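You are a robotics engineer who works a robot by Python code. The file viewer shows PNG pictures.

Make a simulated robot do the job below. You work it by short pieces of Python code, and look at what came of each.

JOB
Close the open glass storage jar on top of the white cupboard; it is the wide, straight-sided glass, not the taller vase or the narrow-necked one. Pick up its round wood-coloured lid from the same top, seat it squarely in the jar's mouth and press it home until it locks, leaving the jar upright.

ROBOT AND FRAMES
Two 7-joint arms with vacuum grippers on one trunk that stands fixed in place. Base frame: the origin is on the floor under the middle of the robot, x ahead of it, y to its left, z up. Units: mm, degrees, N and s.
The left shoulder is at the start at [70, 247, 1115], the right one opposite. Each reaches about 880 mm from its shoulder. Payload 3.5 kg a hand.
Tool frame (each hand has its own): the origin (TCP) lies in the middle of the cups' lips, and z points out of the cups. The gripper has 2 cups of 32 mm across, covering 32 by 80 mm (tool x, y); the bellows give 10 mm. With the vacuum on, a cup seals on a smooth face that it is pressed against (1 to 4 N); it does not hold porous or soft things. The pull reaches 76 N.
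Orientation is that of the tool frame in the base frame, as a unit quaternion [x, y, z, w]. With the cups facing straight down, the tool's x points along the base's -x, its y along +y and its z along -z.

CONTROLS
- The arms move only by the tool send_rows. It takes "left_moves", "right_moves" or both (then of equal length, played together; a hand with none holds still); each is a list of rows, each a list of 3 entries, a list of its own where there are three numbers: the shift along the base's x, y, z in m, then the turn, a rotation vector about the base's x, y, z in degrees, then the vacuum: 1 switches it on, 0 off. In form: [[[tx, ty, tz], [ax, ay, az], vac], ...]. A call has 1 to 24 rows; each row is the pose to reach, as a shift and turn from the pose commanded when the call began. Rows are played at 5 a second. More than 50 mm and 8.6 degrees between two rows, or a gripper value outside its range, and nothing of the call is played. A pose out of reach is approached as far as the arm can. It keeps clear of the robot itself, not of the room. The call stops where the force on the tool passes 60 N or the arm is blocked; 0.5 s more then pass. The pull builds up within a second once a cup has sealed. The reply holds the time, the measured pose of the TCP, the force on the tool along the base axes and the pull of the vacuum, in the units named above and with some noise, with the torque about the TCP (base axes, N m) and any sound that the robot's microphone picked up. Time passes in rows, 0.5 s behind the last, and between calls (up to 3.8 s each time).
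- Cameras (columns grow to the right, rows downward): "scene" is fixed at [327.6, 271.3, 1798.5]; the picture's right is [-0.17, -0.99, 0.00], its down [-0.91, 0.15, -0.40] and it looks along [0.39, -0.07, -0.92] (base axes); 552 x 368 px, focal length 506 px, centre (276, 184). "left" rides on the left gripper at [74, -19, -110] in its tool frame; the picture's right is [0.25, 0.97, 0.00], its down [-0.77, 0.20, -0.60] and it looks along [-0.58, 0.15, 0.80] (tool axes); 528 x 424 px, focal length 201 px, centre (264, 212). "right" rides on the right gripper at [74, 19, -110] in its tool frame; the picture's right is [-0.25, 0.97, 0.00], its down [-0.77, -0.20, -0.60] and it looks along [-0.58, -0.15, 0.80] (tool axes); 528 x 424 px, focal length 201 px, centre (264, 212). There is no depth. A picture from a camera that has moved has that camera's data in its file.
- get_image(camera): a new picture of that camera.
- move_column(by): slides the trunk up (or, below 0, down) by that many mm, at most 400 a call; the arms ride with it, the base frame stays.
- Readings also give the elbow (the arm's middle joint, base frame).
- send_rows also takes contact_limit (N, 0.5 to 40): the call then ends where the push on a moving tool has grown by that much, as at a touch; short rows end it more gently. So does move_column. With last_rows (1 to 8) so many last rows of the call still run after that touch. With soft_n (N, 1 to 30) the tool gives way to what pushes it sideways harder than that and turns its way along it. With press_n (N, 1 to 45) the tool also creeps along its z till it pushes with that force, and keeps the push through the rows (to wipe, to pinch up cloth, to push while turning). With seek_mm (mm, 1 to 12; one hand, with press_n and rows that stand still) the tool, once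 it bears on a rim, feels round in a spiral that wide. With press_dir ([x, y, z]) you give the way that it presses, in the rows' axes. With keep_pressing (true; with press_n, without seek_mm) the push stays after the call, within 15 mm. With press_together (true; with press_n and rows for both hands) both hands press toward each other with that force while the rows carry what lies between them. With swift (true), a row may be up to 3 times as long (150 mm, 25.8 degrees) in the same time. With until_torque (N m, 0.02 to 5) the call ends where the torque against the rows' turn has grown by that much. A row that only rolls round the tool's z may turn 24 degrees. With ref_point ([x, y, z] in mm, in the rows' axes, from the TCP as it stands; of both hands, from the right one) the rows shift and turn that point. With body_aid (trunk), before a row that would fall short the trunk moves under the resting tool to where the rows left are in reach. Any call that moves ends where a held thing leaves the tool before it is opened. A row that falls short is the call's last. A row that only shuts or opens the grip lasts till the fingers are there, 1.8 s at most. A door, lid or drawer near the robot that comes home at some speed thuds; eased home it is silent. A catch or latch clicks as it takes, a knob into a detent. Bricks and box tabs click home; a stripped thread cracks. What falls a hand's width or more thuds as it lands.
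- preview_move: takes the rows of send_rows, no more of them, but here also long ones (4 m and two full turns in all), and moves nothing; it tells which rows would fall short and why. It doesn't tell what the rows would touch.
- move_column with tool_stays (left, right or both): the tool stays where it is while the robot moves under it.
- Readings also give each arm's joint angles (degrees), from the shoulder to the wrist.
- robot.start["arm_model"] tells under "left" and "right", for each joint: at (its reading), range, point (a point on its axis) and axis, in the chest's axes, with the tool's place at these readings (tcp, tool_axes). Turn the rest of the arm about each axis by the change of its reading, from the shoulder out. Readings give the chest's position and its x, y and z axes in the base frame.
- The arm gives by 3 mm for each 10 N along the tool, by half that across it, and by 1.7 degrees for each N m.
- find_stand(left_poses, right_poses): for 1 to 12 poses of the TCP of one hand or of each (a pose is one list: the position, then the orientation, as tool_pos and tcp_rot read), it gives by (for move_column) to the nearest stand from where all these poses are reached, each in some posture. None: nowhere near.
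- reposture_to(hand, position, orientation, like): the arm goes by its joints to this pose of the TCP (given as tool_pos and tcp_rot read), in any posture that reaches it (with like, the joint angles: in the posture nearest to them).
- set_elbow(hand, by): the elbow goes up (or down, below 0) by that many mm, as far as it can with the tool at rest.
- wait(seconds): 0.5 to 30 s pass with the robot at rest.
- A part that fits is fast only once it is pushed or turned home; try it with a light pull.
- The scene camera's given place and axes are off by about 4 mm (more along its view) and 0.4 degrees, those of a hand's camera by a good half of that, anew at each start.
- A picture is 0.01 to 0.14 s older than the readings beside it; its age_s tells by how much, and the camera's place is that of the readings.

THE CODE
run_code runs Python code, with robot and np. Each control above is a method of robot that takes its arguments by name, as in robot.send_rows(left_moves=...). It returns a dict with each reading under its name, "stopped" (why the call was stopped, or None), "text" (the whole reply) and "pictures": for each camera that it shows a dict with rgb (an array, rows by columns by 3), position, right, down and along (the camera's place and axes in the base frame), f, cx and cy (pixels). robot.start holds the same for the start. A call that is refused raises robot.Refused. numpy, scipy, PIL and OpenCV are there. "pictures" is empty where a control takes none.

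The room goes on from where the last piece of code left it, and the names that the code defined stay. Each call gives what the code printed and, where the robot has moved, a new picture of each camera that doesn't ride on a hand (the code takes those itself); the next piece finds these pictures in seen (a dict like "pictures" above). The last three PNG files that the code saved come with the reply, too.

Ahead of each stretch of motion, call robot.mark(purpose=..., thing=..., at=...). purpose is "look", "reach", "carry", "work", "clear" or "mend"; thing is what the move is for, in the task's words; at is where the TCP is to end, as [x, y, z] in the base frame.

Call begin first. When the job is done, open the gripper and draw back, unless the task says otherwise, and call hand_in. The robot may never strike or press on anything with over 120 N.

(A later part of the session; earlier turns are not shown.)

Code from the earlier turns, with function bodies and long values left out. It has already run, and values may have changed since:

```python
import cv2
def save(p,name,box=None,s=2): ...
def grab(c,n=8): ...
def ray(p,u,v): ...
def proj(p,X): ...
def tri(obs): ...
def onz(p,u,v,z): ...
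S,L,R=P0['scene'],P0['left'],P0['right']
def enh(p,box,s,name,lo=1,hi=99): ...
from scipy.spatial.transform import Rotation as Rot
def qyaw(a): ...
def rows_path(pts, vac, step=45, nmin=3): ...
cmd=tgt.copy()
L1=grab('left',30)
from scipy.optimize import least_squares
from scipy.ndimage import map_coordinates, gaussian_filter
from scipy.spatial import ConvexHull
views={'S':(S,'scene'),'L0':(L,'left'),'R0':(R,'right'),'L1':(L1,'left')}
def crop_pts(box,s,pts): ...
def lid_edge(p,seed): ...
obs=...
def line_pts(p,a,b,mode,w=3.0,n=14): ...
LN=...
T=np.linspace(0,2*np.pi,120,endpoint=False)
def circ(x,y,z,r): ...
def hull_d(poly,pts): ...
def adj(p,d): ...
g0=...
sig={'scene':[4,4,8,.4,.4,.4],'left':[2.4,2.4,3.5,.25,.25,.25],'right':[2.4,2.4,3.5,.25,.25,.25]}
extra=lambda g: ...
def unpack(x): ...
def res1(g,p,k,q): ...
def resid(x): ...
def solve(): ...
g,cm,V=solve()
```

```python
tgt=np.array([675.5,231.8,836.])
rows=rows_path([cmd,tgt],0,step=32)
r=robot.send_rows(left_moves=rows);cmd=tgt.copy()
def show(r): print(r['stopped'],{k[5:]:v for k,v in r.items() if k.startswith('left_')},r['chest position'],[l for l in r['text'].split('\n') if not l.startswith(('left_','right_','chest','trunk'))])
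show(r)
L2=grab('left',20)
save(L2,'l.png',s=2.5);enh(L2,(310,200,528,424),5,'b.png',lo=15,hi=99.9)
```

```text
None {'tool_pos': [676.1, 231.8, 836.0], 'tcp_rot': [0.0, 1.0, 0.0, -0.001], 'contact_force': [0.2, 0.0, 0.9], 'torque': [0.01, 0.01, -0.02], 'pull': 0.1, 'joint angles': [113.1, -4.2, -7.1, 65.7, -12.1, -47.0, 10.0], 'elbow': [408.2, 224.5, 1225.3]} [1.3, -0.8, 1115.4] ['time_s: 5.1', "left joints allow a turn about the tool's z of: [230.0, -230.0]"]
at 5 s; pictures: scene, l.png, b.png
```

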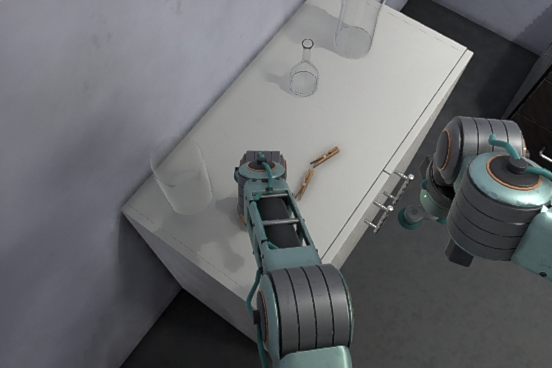

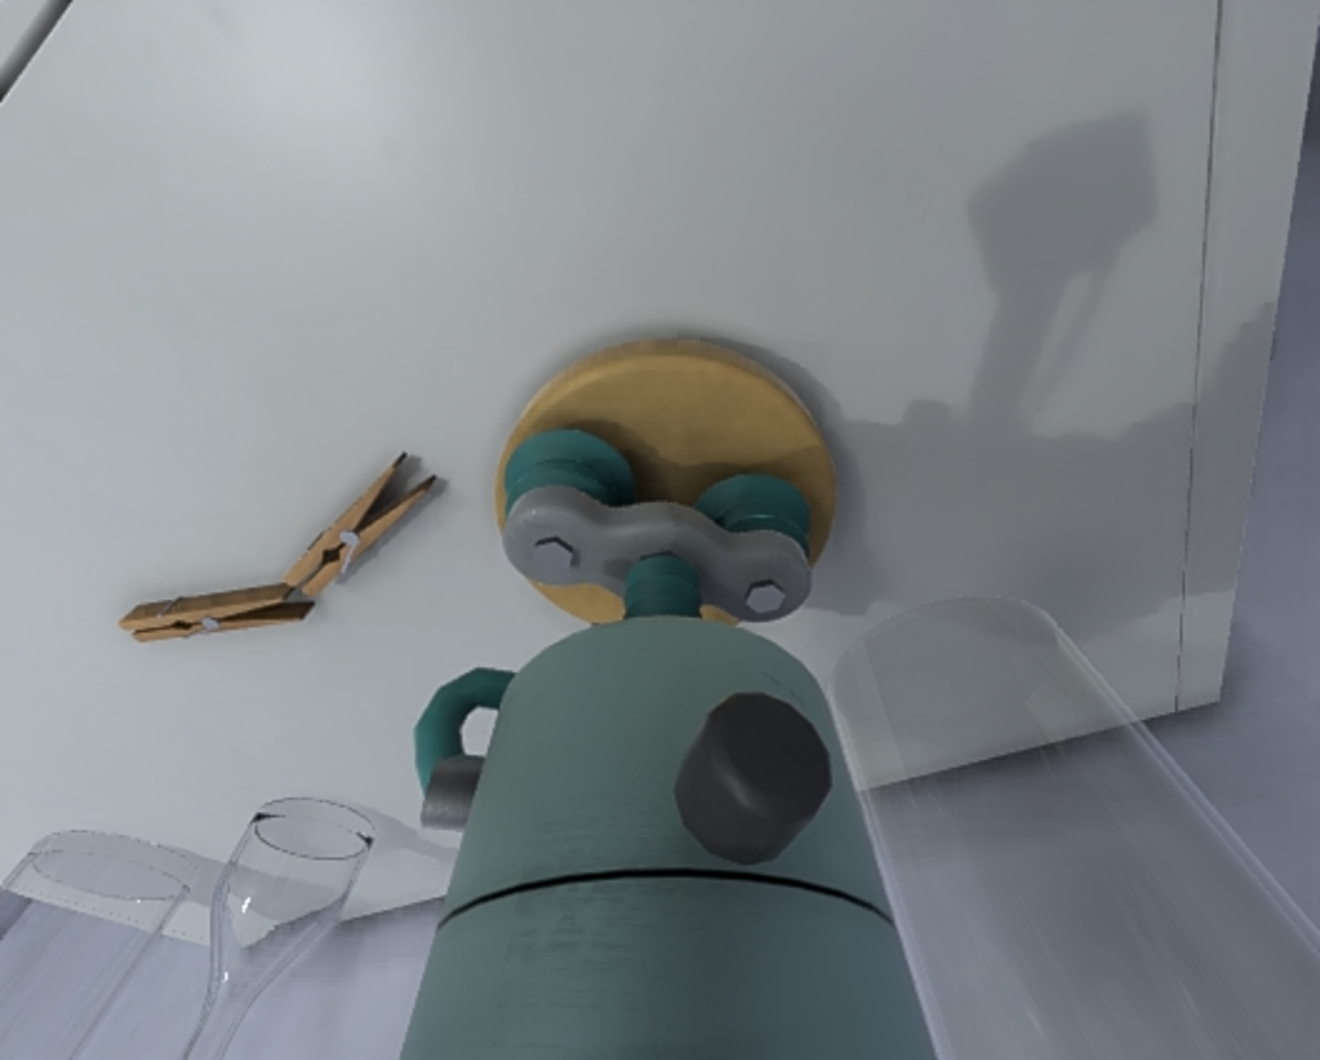

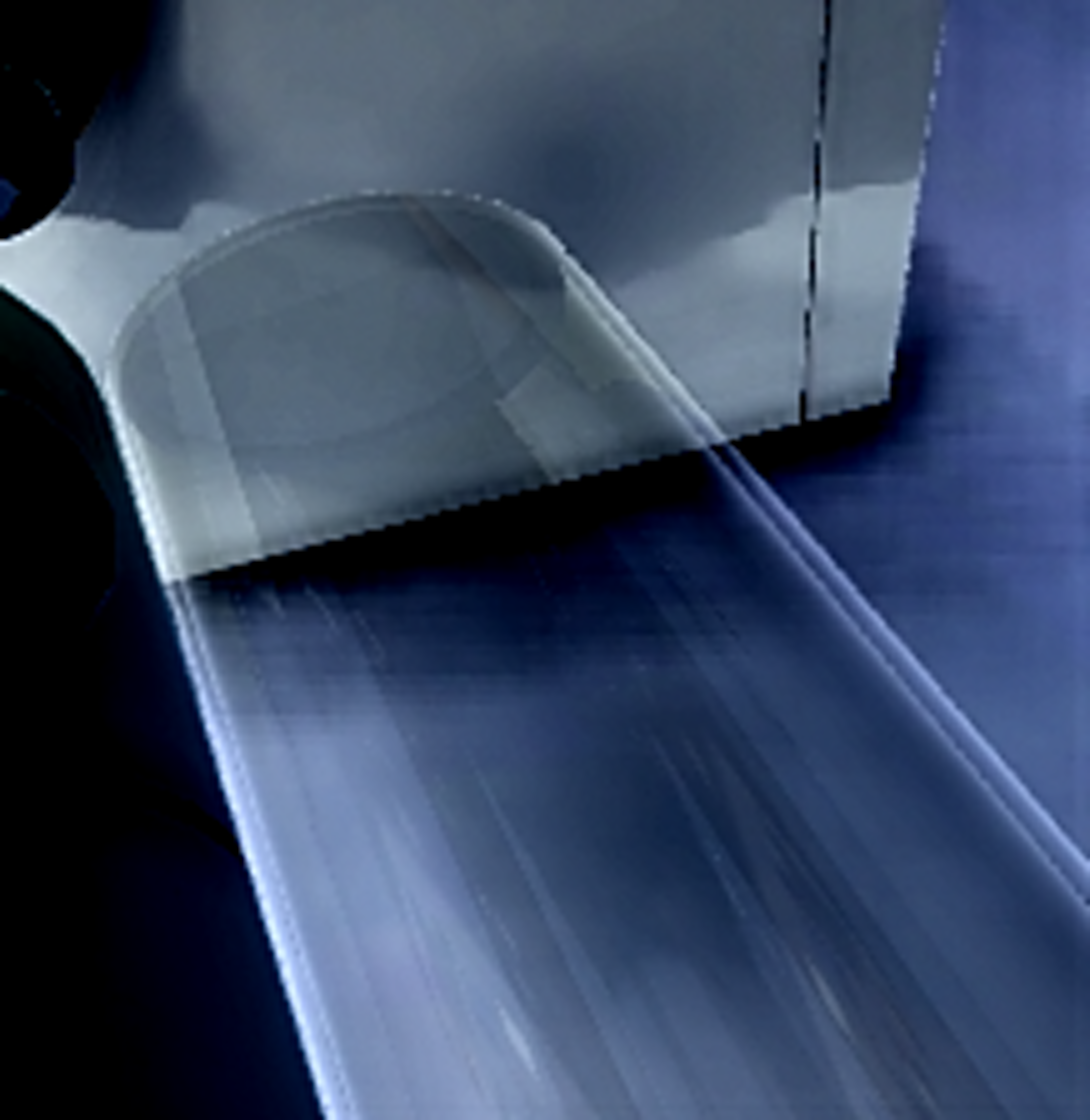

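```python
def lid_edge2(p,poly,w=5):
    a=p['rgb'];y2=a[...,0]-a[...,2];gr=a[...,1]-a[...,0]
    h=poly[ConvexHull(poly).vertices];out=[]
    for i in range(len(h)):
        t=h[(i+1)%len(h)]-h[i-1];t/=np.linalg.norm(t);n=np.array([t[1],-t[0]])
        s=np.arange(-w,w,0.05);q=h[i]+s[:,None]*n-.5
        if GM is not None and p.get('own') and map_coordinates(GM,[q[:,1],q[:,0]],order=0).any(): continue
        v=map_coordinates(y2,[q[:,1],q[:,0]],order=1)
        idx=np.nonzero(v>18)[0]
        if len(idx)==0 or idx.max()>len(s)-36 or idx.max()<36: continue
        j=idx.max();hh=(v[j-35]+v[j+35])/2;j=j-35+np.argmax(v[j-35:]<hh)
        out.append(q[j]+.5)
    return np.array(out)
GM=np.zeros((424,528),np.uint8)
cv2.fillPoly(GM,[(np.array([(502,480),(520,440),(565,427),(610,440),(636,480),(640,500),(695,500),(715,480),(760,472),(800,487),(812,520),(814,580),(795,615),(760,624),(830,690),(940,1060),(400,1060),(415,700),(480,665),(525,665),(590,620),(622,615),(622,585),(550,588),(512,570),(501,535)])/2.5).round().astype(np.int32)],1)
def lidpoly(g,p,X=None):
    X=X if X is not None else (g['lx'],g['ly'],g['lz'])
    return proj(p,np.r_[circ(*X,g['lr']),circ(X[0],X[1],X[2]-g['lt'],g['lr'])])
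L2['own']=True
views['L2']=(L2,'left')
q=lid_edge2(L2,lidpoly(g,adj(L2,cm['left'])),w=4);print(len(q))
obs.append(('L2','lid',q,0.8))
obs.append(('L2','jar',crop_pts((310,200),5,[(108,365),(130,312),(180,262),(240,228),(310,202),(380,190),(450,191),(505,203),(550,232),(620,315),(700,410),(800,528),(900,645),(1000,762),(1080,855),(130,490),(168,600),(215,760),(270,935),(322,1105)]),0.5))
for k,a,b,m in [('side',(1318,30),(1221,697),'e'),('sseam',(1220,5),(1177,705),'dark'),('fseam',(70,3),(3,96),'dark'),('back',(1215,702),(870,789),'e'),('back',(440,899),(350,921),'e')]:
    obs.append(('L2',k,line_pts(L2,np.array(a)/2.5,np.array(b)/2.5,m),0.5 if k!='fseam' else 1.5))
g,cm,V=solve()
```

```text
26

{'zt': (800.4, 2.3), 'th': (45.1, 0.1), 'back': (891.5, 2.3), 'side': (149.6, 2.2), 'sseam': (167.4, 2.2), 'fseam': (492.3, 2.0), 'far': (947.0, 2.9), 'lx': (685.0, 2.1), 'ly': (235.3, 1.8), 'lz': (824.0, 2.4), 'lr': (49.5, 0.2), 'lt': (12.0, 0.7), 'jx': (750.4, 2.2), 'jy': (382.0, 1.8), 'jz': (963.3, 2.3), 'jr': (50.0, 0.2), 'ji': (47.6, 0.2)}
{'scene': array([-1.6 , -0.41,  0.96, -0.58,  0.31, -0.47]), 'left': array([-1.06, -0.7 ,  0.2 ,  0.32,  0.17, -0.23]), 'right': array([ 0.56,  0.18, -1.08,  0.35,  0.13, -0.09])}
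[('S', 'lid', -0.16, 0.22), ('L0', 'lid', -0.11, 0.27), ('R0', 'lid', -0.04, 0.22), ('L1', 'lid', -0.05, 0.23), ('L1', 'jar', 0.22, 0.42), ('L1', 'jar', 0.01, 0.32), ('L1', 'rim_in', 0.19, 0.74), ('R0', 'jar', -0.24, 0.3), ('R0', 'rim_in', 0.02, 0.44), ('S', 'jar', -0.42, 0.65), ('L0', 'jar', -0.32, 0.43), ('S', 'back', -0.1, 0.1), ('S', 'back', 0.0, 0.08), ('S', 'side', -0.13, 0.07), ('S', 'fseam', 0.05, 0.12), ('S', 'far', 0.04, 0.12), ('S', 'sseam', 0.0, 0.07), ('L0', 'side', 0.03, 0.12), ('L0', 'fseam', 0.04, 0.05), ('L0', 'back', -0.08, 0.04), ('L0', 'far', 0.06, 0.06), ('R0', 'side', -0.1, 0.14), ('R0', 'fseam', 0.15, 0.05), ('R0', 'back', -0.06, 0.03), ('R0', 'back', -0.04, 0.03), ('R0', 'sseam', 0.12, 0.11), ('L1', 'side', 0.09, 0.09), ('L1', 'sseam', 0.07, 0.07), ('L1', 'fseam', 0.07, 0.11), ('L1', 'back', 0.01, 0.05), ('L1', 'far', -0.25, 0.82), ('L2', 'lid', 0.37, 0.38), ('L2', 'jar', -0.13, 0.66), ('L2', 'side', 0.08, 0.27), ('L2', 'sseam', -0.07, 0.19), ('L2', 'fseam', -0.61, 0.04), ('L2', 'back', 0.27, 0.06), ('L2', 'back', -0.07, 0.04)]
at 5 s; pictures: none, as the robot has not moved
```

```python
rows=[[[0,min(i,2)*0.00075,-dz/1000],[0,0,0],1] for i,dz in enumerate([4,8,11,13,15,17,19,21,23],1)]
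r=robot.send_rows(left_moves=rows,contact_limit=6);show(r)
if r['left_pull']<60:
    r=robot.wait(seconds=0.5);show(r)
L3=grab('left',12);L3['own']=True;r3=r
save(L3,'l.png',box=(160,110,370,280),s=5)
```

```text
stopped in row 7 (left hand): the force on the tool changed by as much as was asked; the commanded pose now lies on the row's line, as far along as the tool got {'tool_pos': [677.4, 233.8, 825.8], 'tcp_rot': [0.0, 1.0, 0.0, -0.001], 'contact_force': [0.3, -0.2, -0.1], 'torque': [-0.02, -0.01, 0.01], 'pull': 75.7, 'joint angles': [111.9, -4.0, -7.2, 65.1, -11.9, -46.4, 9.8], 'elbow': [413.6, 224.0, 1219.4]} [1.0, -1.2, 1115.4] ['time_s: 6.9', "left joints allow a turn about the tool's z of: [240.0, -230.0]", "stopped in row 7 (left hand): the force on the tool changed by as much as was asked; the commanded pose now lies on the row's line, as far along as the tool got"]
at 7 s; pictures: scene, l.png
```

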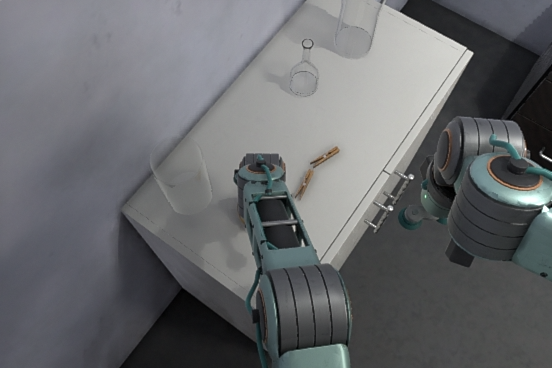

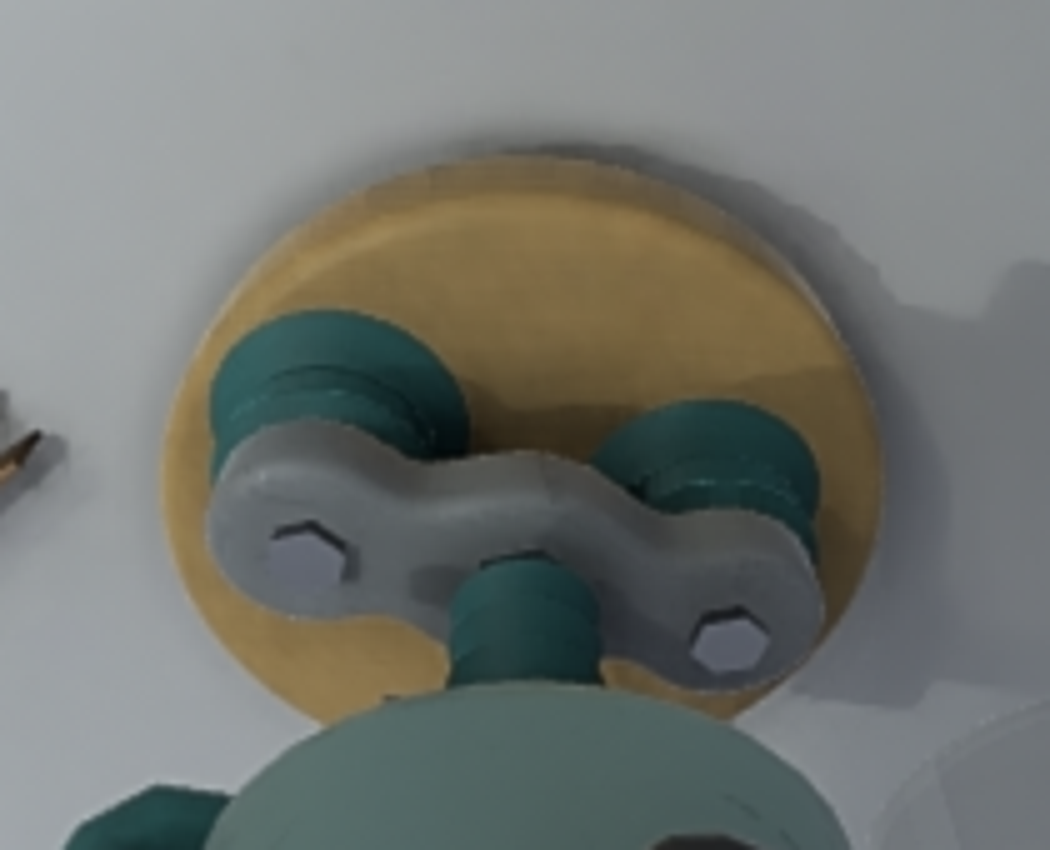

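```python
def fit_lid(p,X0,w=5):
    pa=adj(p,cm['left']);X=np.array(X0,float)
    for it in range(2):
        q=lid_edge2(p,lidpoly(g,pa,X),w=w if it==0 else 3.5)
        so=least_squares(lambda X:hull_d(lidpoly(g,pa,X),q),X,loss='soft_l1');X=so.x
    return X,len(q),so.fun.std()
X,n,sd=fit_lid(L3,[685,235,825]);print(X,n,sd,X-r3['left_tool_pos'])
off=X-np.array(r3['left_tool_pos'])
hover=np.array([g['jx']-off[0],g['jy']-off[1],1002.])
robot.mark(purpose='carry',thing='round wood-coloured lid',at=[float(hover[0]),float(hover[1]),988])
r=robot.move_column(by=55);show(r)
cur=np.array(r['left_tool_pos'])
rows=rows_path([cur,[cur[0],cur[1],1030],[695,275,1025],hover],1,step=32)
for w in rows:
    q=cur+np.array(w[0])*1000;print(np.round(q),round(np.hypot(*(q-hover)[:2])))
pv=robot.preview_move(left_moves=rows)['text'];print(pv)
ok=all((np.hypot(*(cur+np.array(w[0])*1000-hover)[:2])>115) or (cur[2]+w[0][2]*1000>997) for w in rows)
print(ok)
if ok and r['left_pull']>60 and 'every row' in pv:
    r=robot.send_rows(left_moves=rows);show(r);r4=r
    L4=grab('left',20);L4['own']=True;R4=grab('right',20);S4=grab('scene',12)
    save(L4,'l.png',s=2.5);save(R4,'r.png',s=2.5)
```

```text
[687.61237932 235.88802662 825.38864554] 83 0.2574966414222745 [10.21237932  2.08802662 -0.41135446]
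None {'tool_pos': [676.8, 234.9, 878.3], 'tcp_rot': [0.0, 1.0, 0.0, -0.001], 'contact_force': [0.4, 0.7, 0.0], 'torque': [0.01, 0.0, 0.01], 'pull': 75.2, 'joint angles': [111.9, -4.1, -7.5, 65.3, -12.3, -46.2, 9.9], 'elbow': [409.5, 224.9, 1278.4]} [0.4, -0.1, 1169.1] ['time_s: 8.1']
[677. 235. 883.] 158
[677. 235. 895.] 158
[677. 236. 914.] 157
[678. 238. 937.] 155
[680. 243. 964.] 150
[685. 254. 991.] 138
[ 695.  275. 1009.] 114
[ 706.  301. 1014.] 86
[ 717.  326. 1012.] 58
[ 726.  348. 1009.] 35
[ 734.  365. 1005.] 16
[ 738.  376. 1003.] 4
[ 740.  380. 1002.] 0
every row is in reach
True
None {'tool_pos': [738.4, 379.6, 1002.7], 'tcp_rot': [0.0, 1.0, 0.0, -0.001], 'contact_force': [0.8, -0.6, 0.0], 'torque': [0.0, 0.05, -0.01], 'pull': 75.7, 'joint angles': [106.2, 11.6, -6.5, 28.7, -13.6, -76.9, 0.4], 'elbow': [412.3, 321.2, 1238.5]} [1.1, 0.1, 1170.0] ['time_s: 11.2', "left joints allow a turn about the tool's z of: [190.0, -210.0]"]
at 11 s; pictures: scene, l.png, r.png
```

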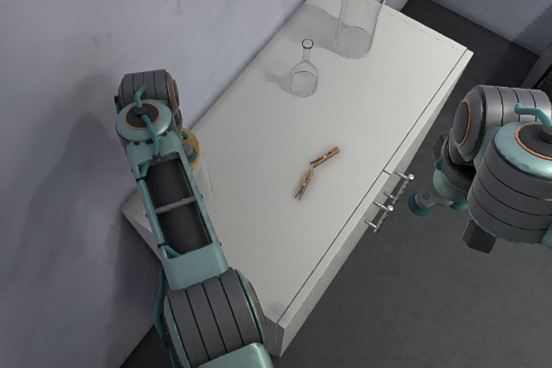

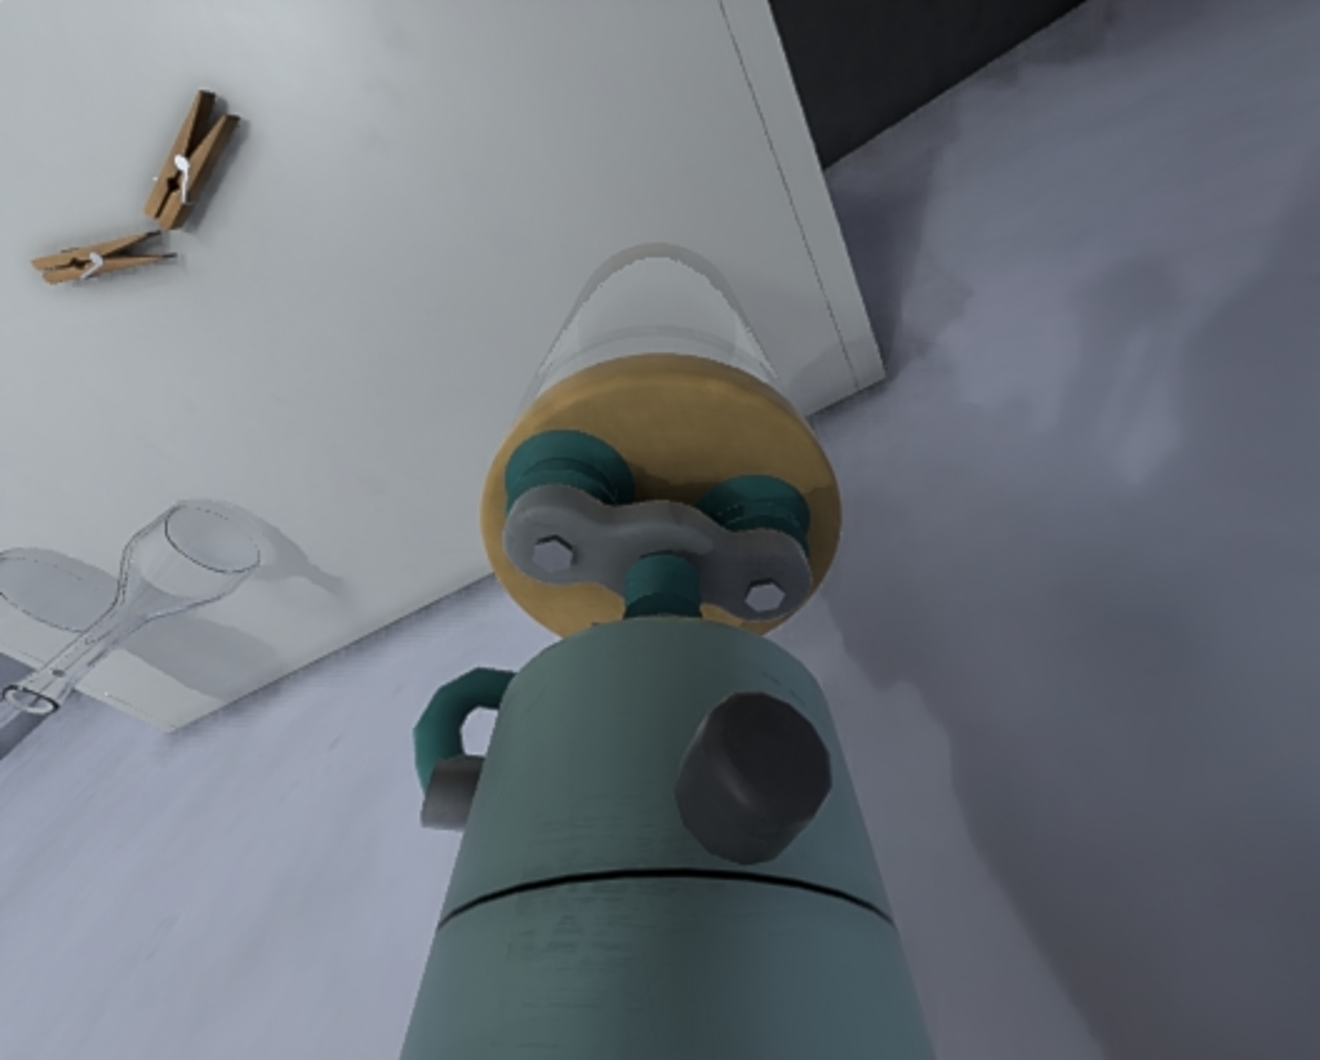

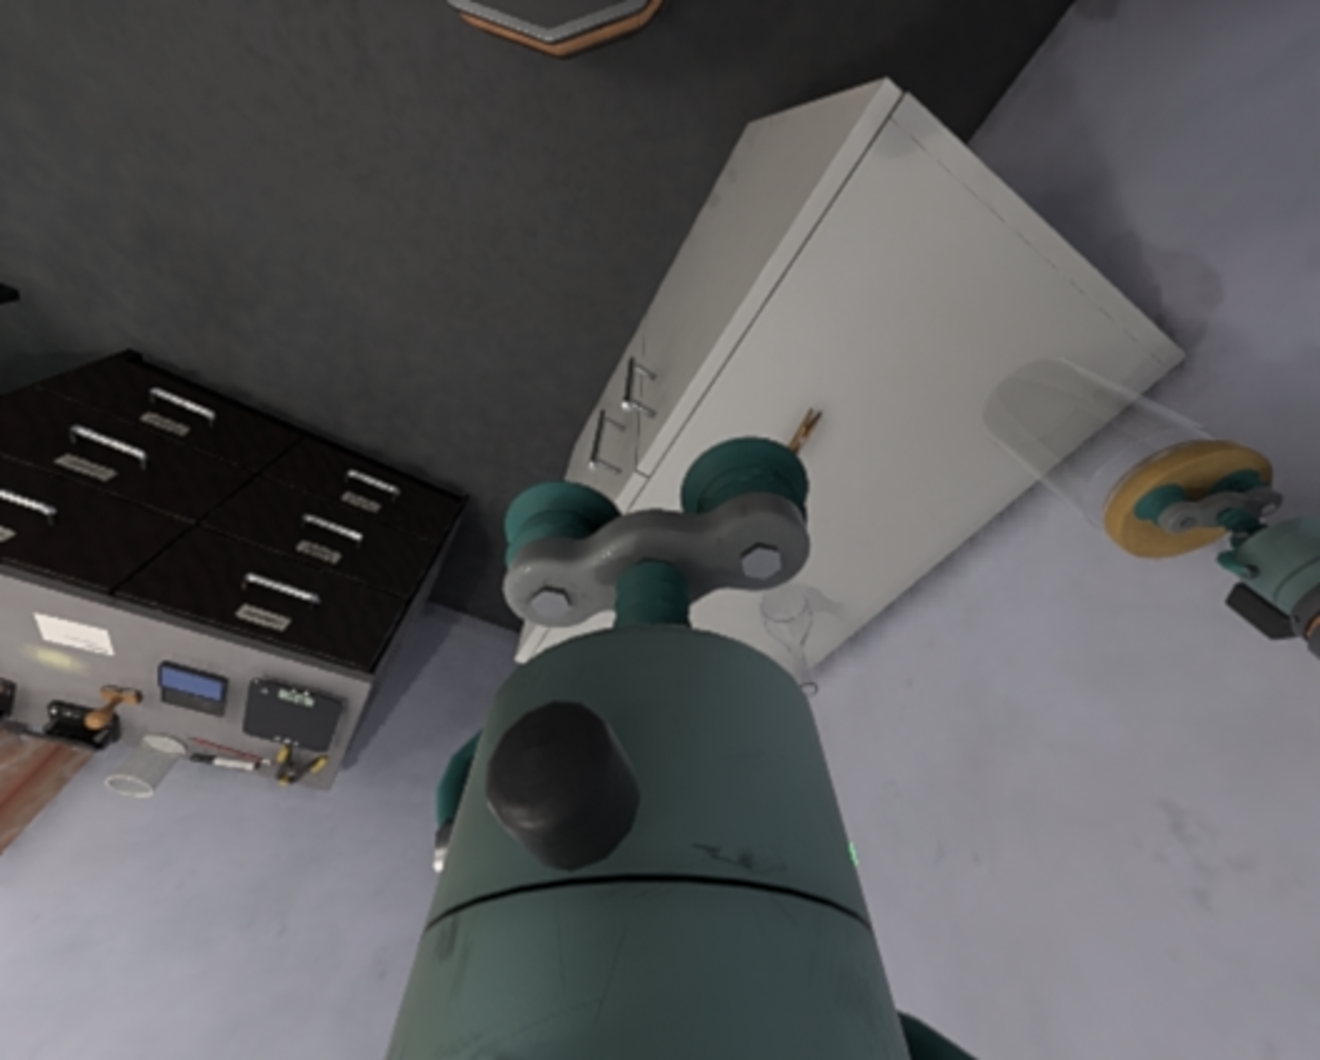

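```python
print({k:v for k,v in L4.items() if k!='rgb'})
X,n,sd=fit_lid(L4,np.array(r4['left_tool_pos'])+off);print(X,n,sd,X-r4['left_tool_pos'])
enh(L4,(195,85,335,185),9,'a.png',lo=25,hi=99.9)
enh(R4,(385,135,520,230),9,'b.png',lo=15,hi=99.9)
enh(S4,(165,115,235,225),8,'c.png',lo=25,hi=99.9)
```

```text
{'position': array([ 664.5,  359.7, 1113. ]), 'right': array([-2.532e-01,  9.674e-01,  2.000e-04]), 'down': array([0.7709, 0.2015, 0.6043]), 'along': array([ 0.5845,  0.1532, -0.7968]), 'f': 200.6, 'cx': 264.0, 'cy': 212.0, 'age_s': 0.033, 'own': True}
[ 749.41563237  381.28332407 1002.39385287] 82 0.21564293574169657 [11.01563237  1.68332407 -0.30614713]
at 11 s; pictures: a.png, b.png, c.png
```

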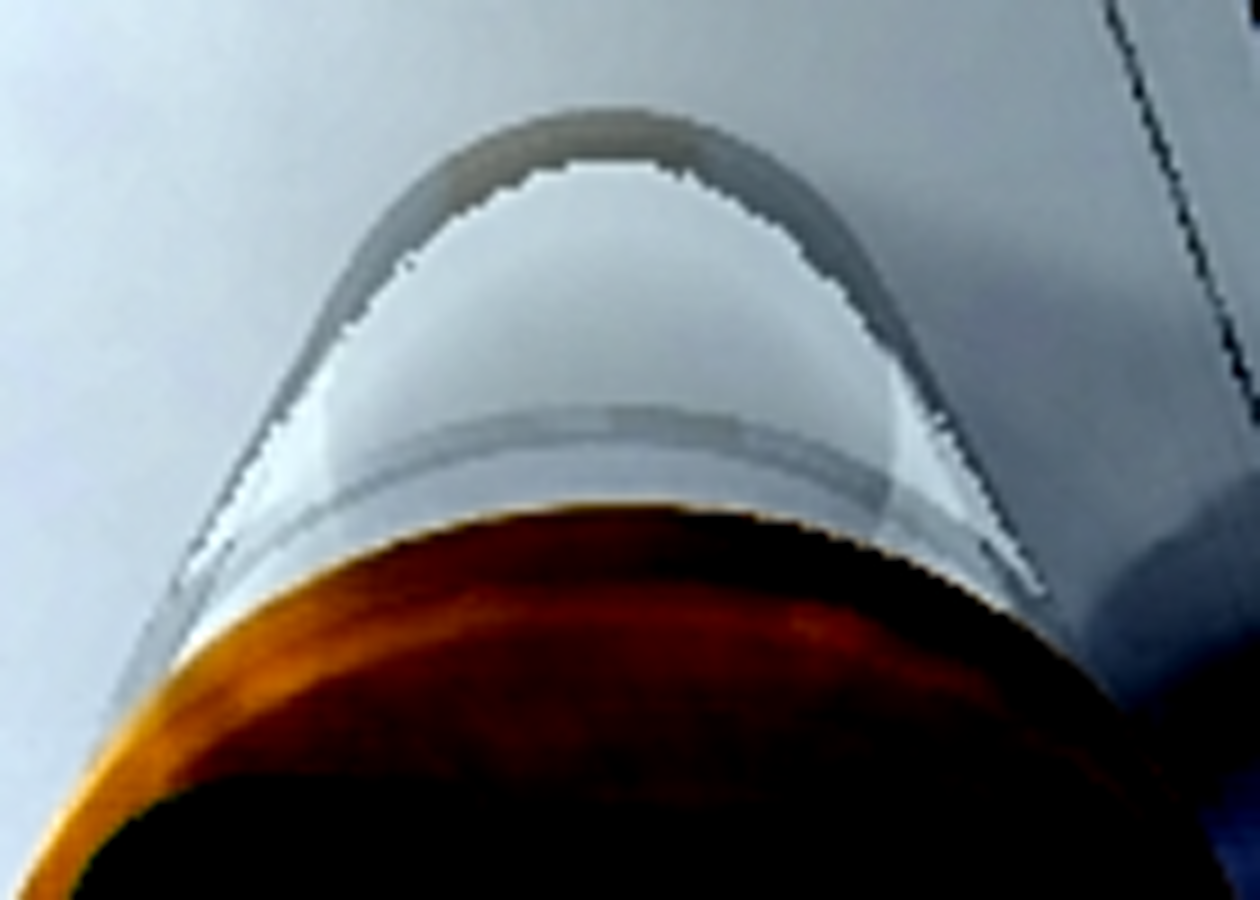

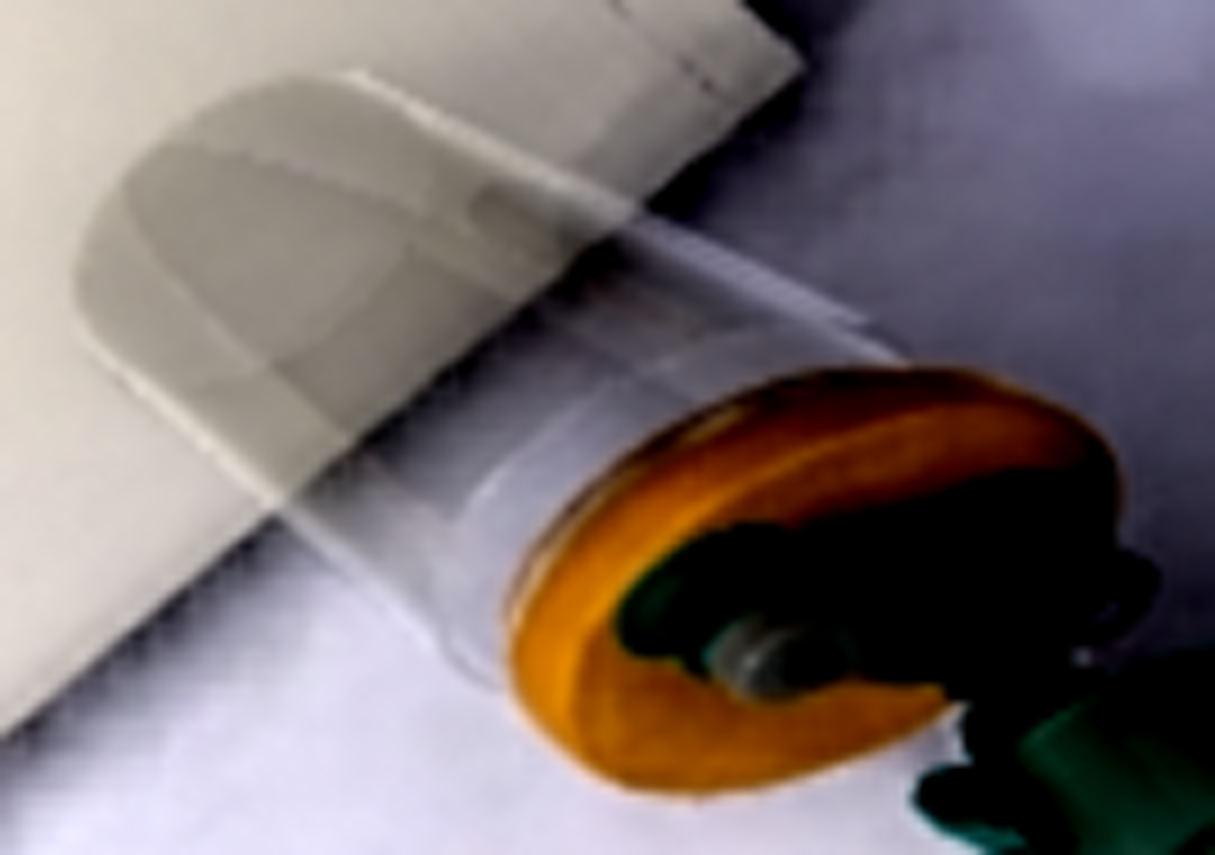

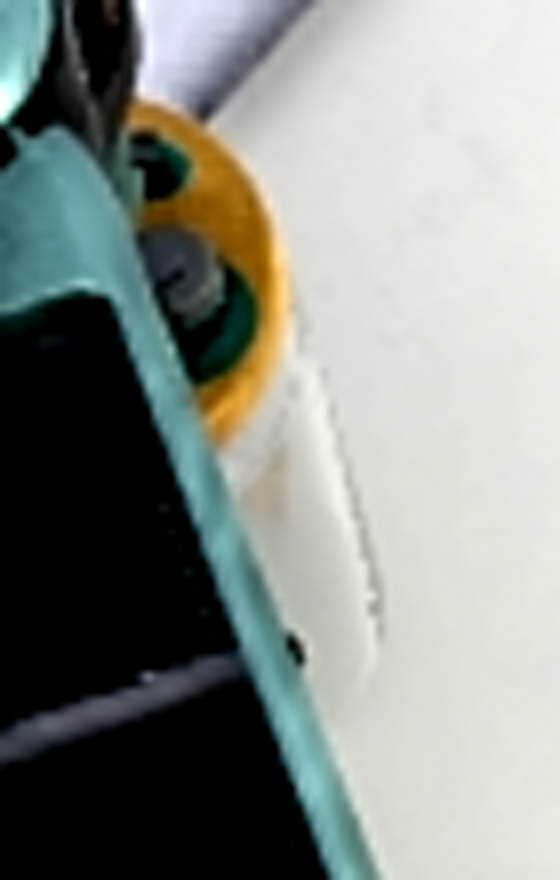

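```python
views['L4']=(L4,'left');views['R4']=(R4,'right')
obs.append(('L4','jar',crop_pts((195,85),9,[(108,712),(170,590),(230,483),(290,375),(350,265),(400,197),(460,148),(530,117),(610,106),(690,120),(760,152),(820,205),(870,277),(930,385),(990,487),(1050,590)]),0.5))
obs.append(('L4','rim_out',crop_pts((195,85),9,[(240,537),(300,492),(390,445),(470,420),(550,407),(630,404),(710,412),(800,436),(880,471),(960,520)]),0.5))
obs.append(('L4','rim_in',crop_pts((195,85),9,[(205,612),(260,555),(330,508),(400,473),(480,449),(560,438),(630,436),(710,444),(800,468),(870,500),(950,550),(1000,592)]),0.5))
obs.append(('L4','held',lid_edge2(L4,lidpoly(g,adj(L4,cm['left']),X),w=4),0.8))
obs.append(('R4','jar',crop_pts((385,135),9,[(73,280),(100,205),(160,140),(230,92),(300,73),(365,70),(480,125),(600,185),(740,254),(870,318),(100,362),(200,452),(320,556),(430,650),(490,690)]),0.6))
obs.append(('R4','held',crop_pts((385,135),9,[(508,660),(528,722),(585,772),(640,794),(710,799),(800,784),(880,752),(940,718),(930,366),(1000,383),(1070,415),(1112,458),(1124,505)]),0.6))
for vn,k,a,b,m in [('L4','side',(770,5),(885,372),'e'),('L4','sseam',(722,5),(857,383),'dark'),('L4','back',(880,380),(815,412),'e'),('L4','back',(488,576),(180,729),'e'),('L4','far',(80,690),(168,730),'e'),
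  ('R4','side',(910,95),(1182,352),'e'),('R4','fseam',(903,96),(655,472),'dark'),('R4','back',(1030,487),(820,662),'e'),('R4','back',(1182,359),(1145,390),'e')]:
    obs.append((vn,k,line_pts(views[vn][0],np.array(a)/2.5,np.array(b)/2.5,m),0.5))
g0.update(g);g0.update(hx=X[0],hy=X[1],hz=X[2])
_res1=res1
def res1(g,p,k,q):
    if k=='held': return hull_d(lidpoly(g,p,(g['hx'],g['hy'],g['hz'])),q)
    if k=='rim_out': return hull_d(proj(p,circ(g['jx'],g['jy'],g['jz'],g['jr'])),q)
    return _res1(g,p,k,q)
extra=lambda g:[(g['hz']-1002.7)/1.0]
g,cm,V=solve()
print('jar - lid',g['jx']-g['hx'],g['jy']-g['hy'],'seat drop',g['hz']-g['lt']-g['jz'])
# L4 only
def f(x):
    h=dict(g);h['jx'],h['jy'],h['hx'],h['hy']=x
    return np.concatenate([res1(h,V[vn],k,q) for vn,k,q,s in obs if vn=='L4' and k in('jar','rim_in','rim_out','held')])
x=least_squares(f,[g['jx'],g['jy'],g['hx'],g['hy']]).x;print(x,x[:2]-x[2:])
print(robot.preview_move(left_moves=[[[d/1000,0,-.02],[0,0,0],1] for d in (2,4,6,8,10,12,14,16)])['text'])
```

```text
{'zt': (801.2, 1.1), 'th': (45.0, 0.1), 'back': (893.8, 2.0), 'side': (149.0, 2.1), 'sseam': (166.8, 2.1), 'fseam': (493.9, 1.9), 'far': (945.7, 2.7), 'lx': (686.1, 1.9), 'ly': (235.7, 1.7), 'lz': (825.0, 1.1), 'lr': (49.4, 0.2), 'lt': (12.6, 0.5), 'jx': (751.2, 2.0), 'jy': (381.6, 1.8), 'jz': (964.6, 1.0), 'jr': (49.9, 0.1), 'ji': (47.6, 0.2), 'hx': (750.6, 2.0), 'hy': (382.5, 1.8), 'hz': (1002.7, 0.9)}
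{'scene': array([ 1.22,  0.61,  0.57, -0.46,  0.14, -0.31]), 'left': array([-0.61,  0.52,  0.42,  0.29,  0.12, -0.11]), 'right': array([ 0.72, -0.38, -1.  ,  0.36,  0.2 ,  0.04])}
[('S', 'lid', -0.17, 0.23), ('L0', 'lid', -0.17, 0.25), ('R0', 'lid', -0.07, 0.22), ('L1', 'lid', -0.06, 0.24), ('L1', 'jar', 0.22, 0.42), ('L1', 'jar', -0.19, 0.34), ('L1', 'rim_in', 0.11, 0.79), ('R0', 'jar', -0.26, 0.3), ('R0', 'rim_in', 0.03, 0.46), ('S', 'jar', -0.42, 0.5), ('L0', 'jar', -0.37, 0.37), ('S', 'back', -0.04, 0.1), ('S', 'back', 0.04, 0.08), ('S', 'side', -0.14, 0.07), ('S', 'fseam', 0.04, 0.15), ('S', 'far', 0.05, 0.07), ('S', 'sseam', -0.01, 0.07), ('L0', 'side', -0.02, 0.1), ('L0', 'fseam', 0.05, 0.07), ('L0', 'back', 0.02, 0.04), ('L0', 'far', 0.11, 0.05), ('R0', 'side', -0.09, 0.12), ('R0', 'fseam', 0.19, 0.04), ('R0', 'back', -0.02, 0.03), ('R0', 'back', -0.03, 0.04), ('R0', 'sseam', 0.12, 0.1), ('L1', 'side', 0.07, 0.08), ('L1', 'sseam', 0.03, 0.07), ('L1', 'fseam', 0.06, 0.11), ('L1', 'back', 0.13, 0.05), ('L1', 'far', -0.24, 0.84), ('L2', 'lid', 0.38, 0.37), ('L2', 'jar', -0.31, 0.82), ('L2', 'side', 0.09, 0.25), ('L2', 'sseam', -0.1, 0.17), ('L2', 'fseam', -0.57, 0.05), ('L2', 'back', 0.33, 0.07), ('L2', 'back', -0.04, 0.04), ('L4', 'jar', 0.12, 0.46), ('L4', 'rim_out', 0.03, 0.12), ('L4', 'rim_in', 0.04, 0.13), ('L4', 'held', -0.01, 0.19), ('R4', 'jar', -0.08, 0.4), ('R4', 'held', 0.29, 0.25), ('L4', 'side', -0.03, 0.09), ('L4', 'sseam', 0.09, 0.08), ('L4', 'back', -0.24, 0.03), ('L4', 'back', -0.14, 0.05), ('L4', 'far', -0.42, 1.11), ('R4', 'side', 0.04, 0.09), ('R4', 'fseam', -0.03, 0.05), ('R4', 'back', 0.02, 0.04), ('R4', 'back', 0.1, 0.03)]
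jar - lid 0.5746616406921703 -0.8933538540103427 seat drop 25.439441563005744
[751.14153435 381.4732578  750.58947686 382.50413844] [ 0.55205749 -1.03088064]
left hand would fall short: row 8 (row 8: the arm is stretched; short by 4.0 mm and 0.0 degrees; no clear posture reaches the last pose from here; it does with the tool turned by [21.0, -21.0, 0.0] degrees about the base axes; with body_aid the robot looks for a place from which the rows are in reach)
at 11 s; pictures: scene
```

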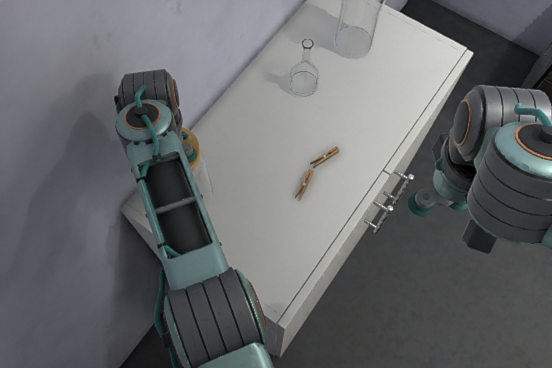

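```python
rows=[[[0.0006,-0.001,-dz/1000],[0,0,0],1] for dz in [4,8,11,13,15,17,19,21,23,25,27]]
r=robot.send_rows(left_moves=rows,contact_limit=5);show(r);r5=r
L5=grab('left',20);L5['own']=True;R5=grab('right',20)
X5,n,sd=fit_lid(L5,np.array(r['left_tool_pos'])+off);print(X5,n,sd,X5-r['left_tool_pos'])
enh(L5,(185,85,345,265),6,'a.png',lo=5,hi=99.9)
enh(R5,(385,135,520,230),9,'b.png',lo=5,hi=99.9)
```

```text
stopped in row 11 (left hand): the force on the tool changed by as much as was asked; the commanded pose now lies on the row's line, as far along as the tool got {'tool_pos': [739.5, 377.2, 982.3], 'tcp_rot': [0.0, 1.0, 0.0, -0.001], 'contact_force': [0.5, 1.1, -0.8], 'torque': [-0.03, -0.03, 0.0], 'pull': 75.4, 'joint angles': [104.4, 11.4, -6.5, 29.1, -13.4, -74.7, 0.3], 'elbow': [418.1, 321.6, 1224.2]} [0.8, 0.0, 1169.9] ['time_s: 14.1', "left joints allow a turn about the tool's z of: [190.0, -210.0]", "stopped in row 11 (left hand): the force on the tool changed by as much as was asked; the commanded pose now lies on the row's line, as far along as the tool got"]
[751.25015604 379.59252359 980.43425242] 83 0.21288189635804605 [11.75015604  2.39252359 -1.86574758]
at 14 s; pictures: scene, a.png, b.png
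```

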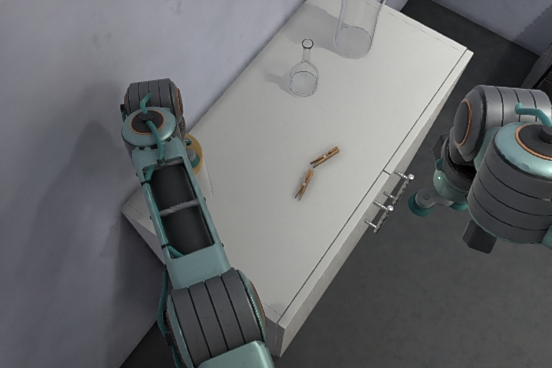

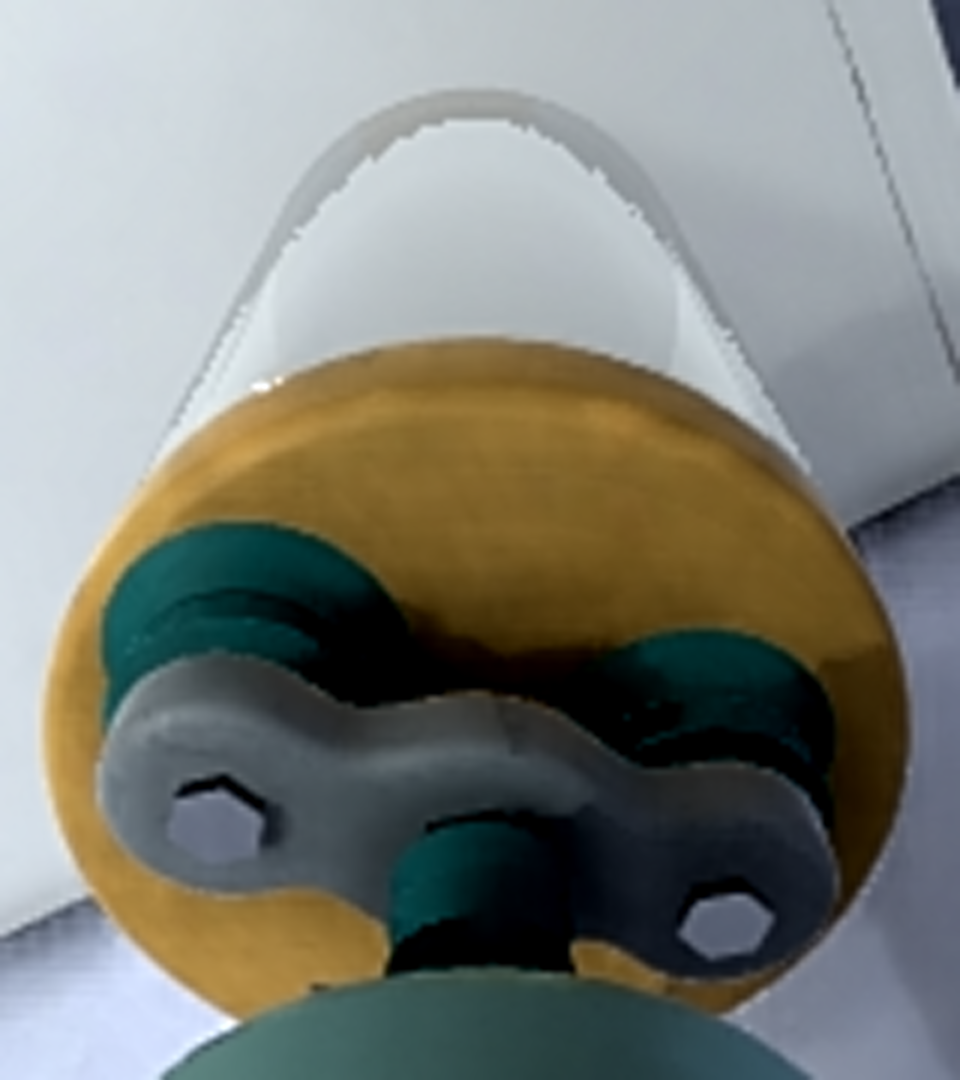

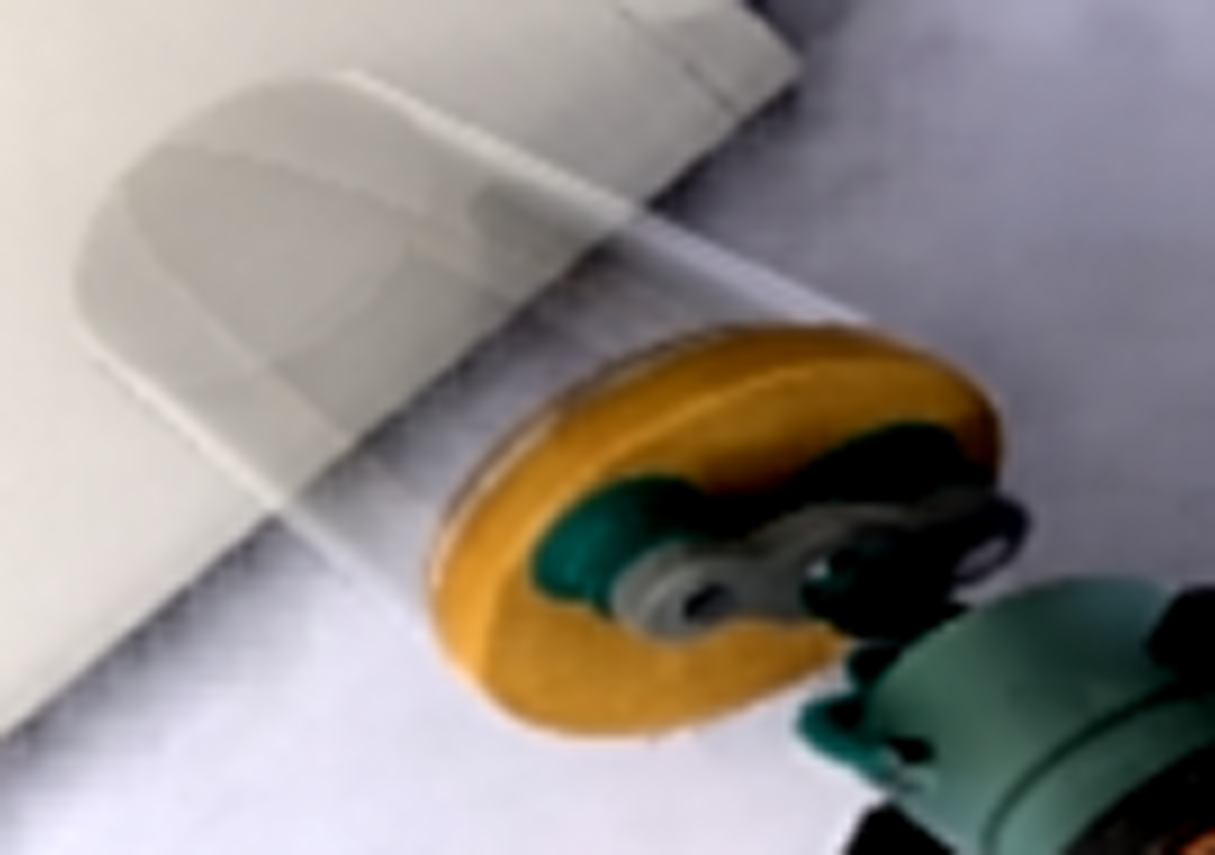

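```python
robot.mark(purpose='work',thing='round wood-coloured lid in the glass storage jar',at=[739.5,378,976])
r=robot.send_rows(left_moves=[[[0,0,0],[0,0,0],1]]*8,press_n=30);show(r);r6=r
L6=grab('left',20);L6['own']=True;R6=grab('right',20)
X6,n,sd=fit_lid(L6,np.array(r['left_tool_pos'])+off+[0,0,2],w=8);print(X6,n,sd,X6-r['left_tool_pos'])
enh(L6,(185,85,345,265),6,'a.png',lo=5,hi=99.9)
enh(R6,(385,135,520,230),9,'b.png',lo=5,hi=99.9)
```

```text
None {'tool_pos': [740.5, 377.7, 976.5], 'tcp_rot': [0.0, 1.0, 0.001, 0.004], 'contact_force': [2.0, 2.4, 25.6], 'mean force': [1.83, 2.92, 20.72], 'torque': [0.01, 0.07, -0.01], 'pull': 75.4, 'joint angles': [103.2, 11.5, -6.2, 27.8, -13.0, -74.4, 0.0], 'elbow': [418.1, 320.8, 1220.1]} [-4.0, -1.6, 1169.8] ['time_s: 15.9', "left joints allow a turn about the tool's z of: [190.0, -210.0]", 'heard: snap']
[751.91484081 380.70982136 979.47676321] 82 0.23625882768085313 [11.41484081  3.00982136  2.97676321]
at 16 s; pictures: scene, a.png, b.png
```

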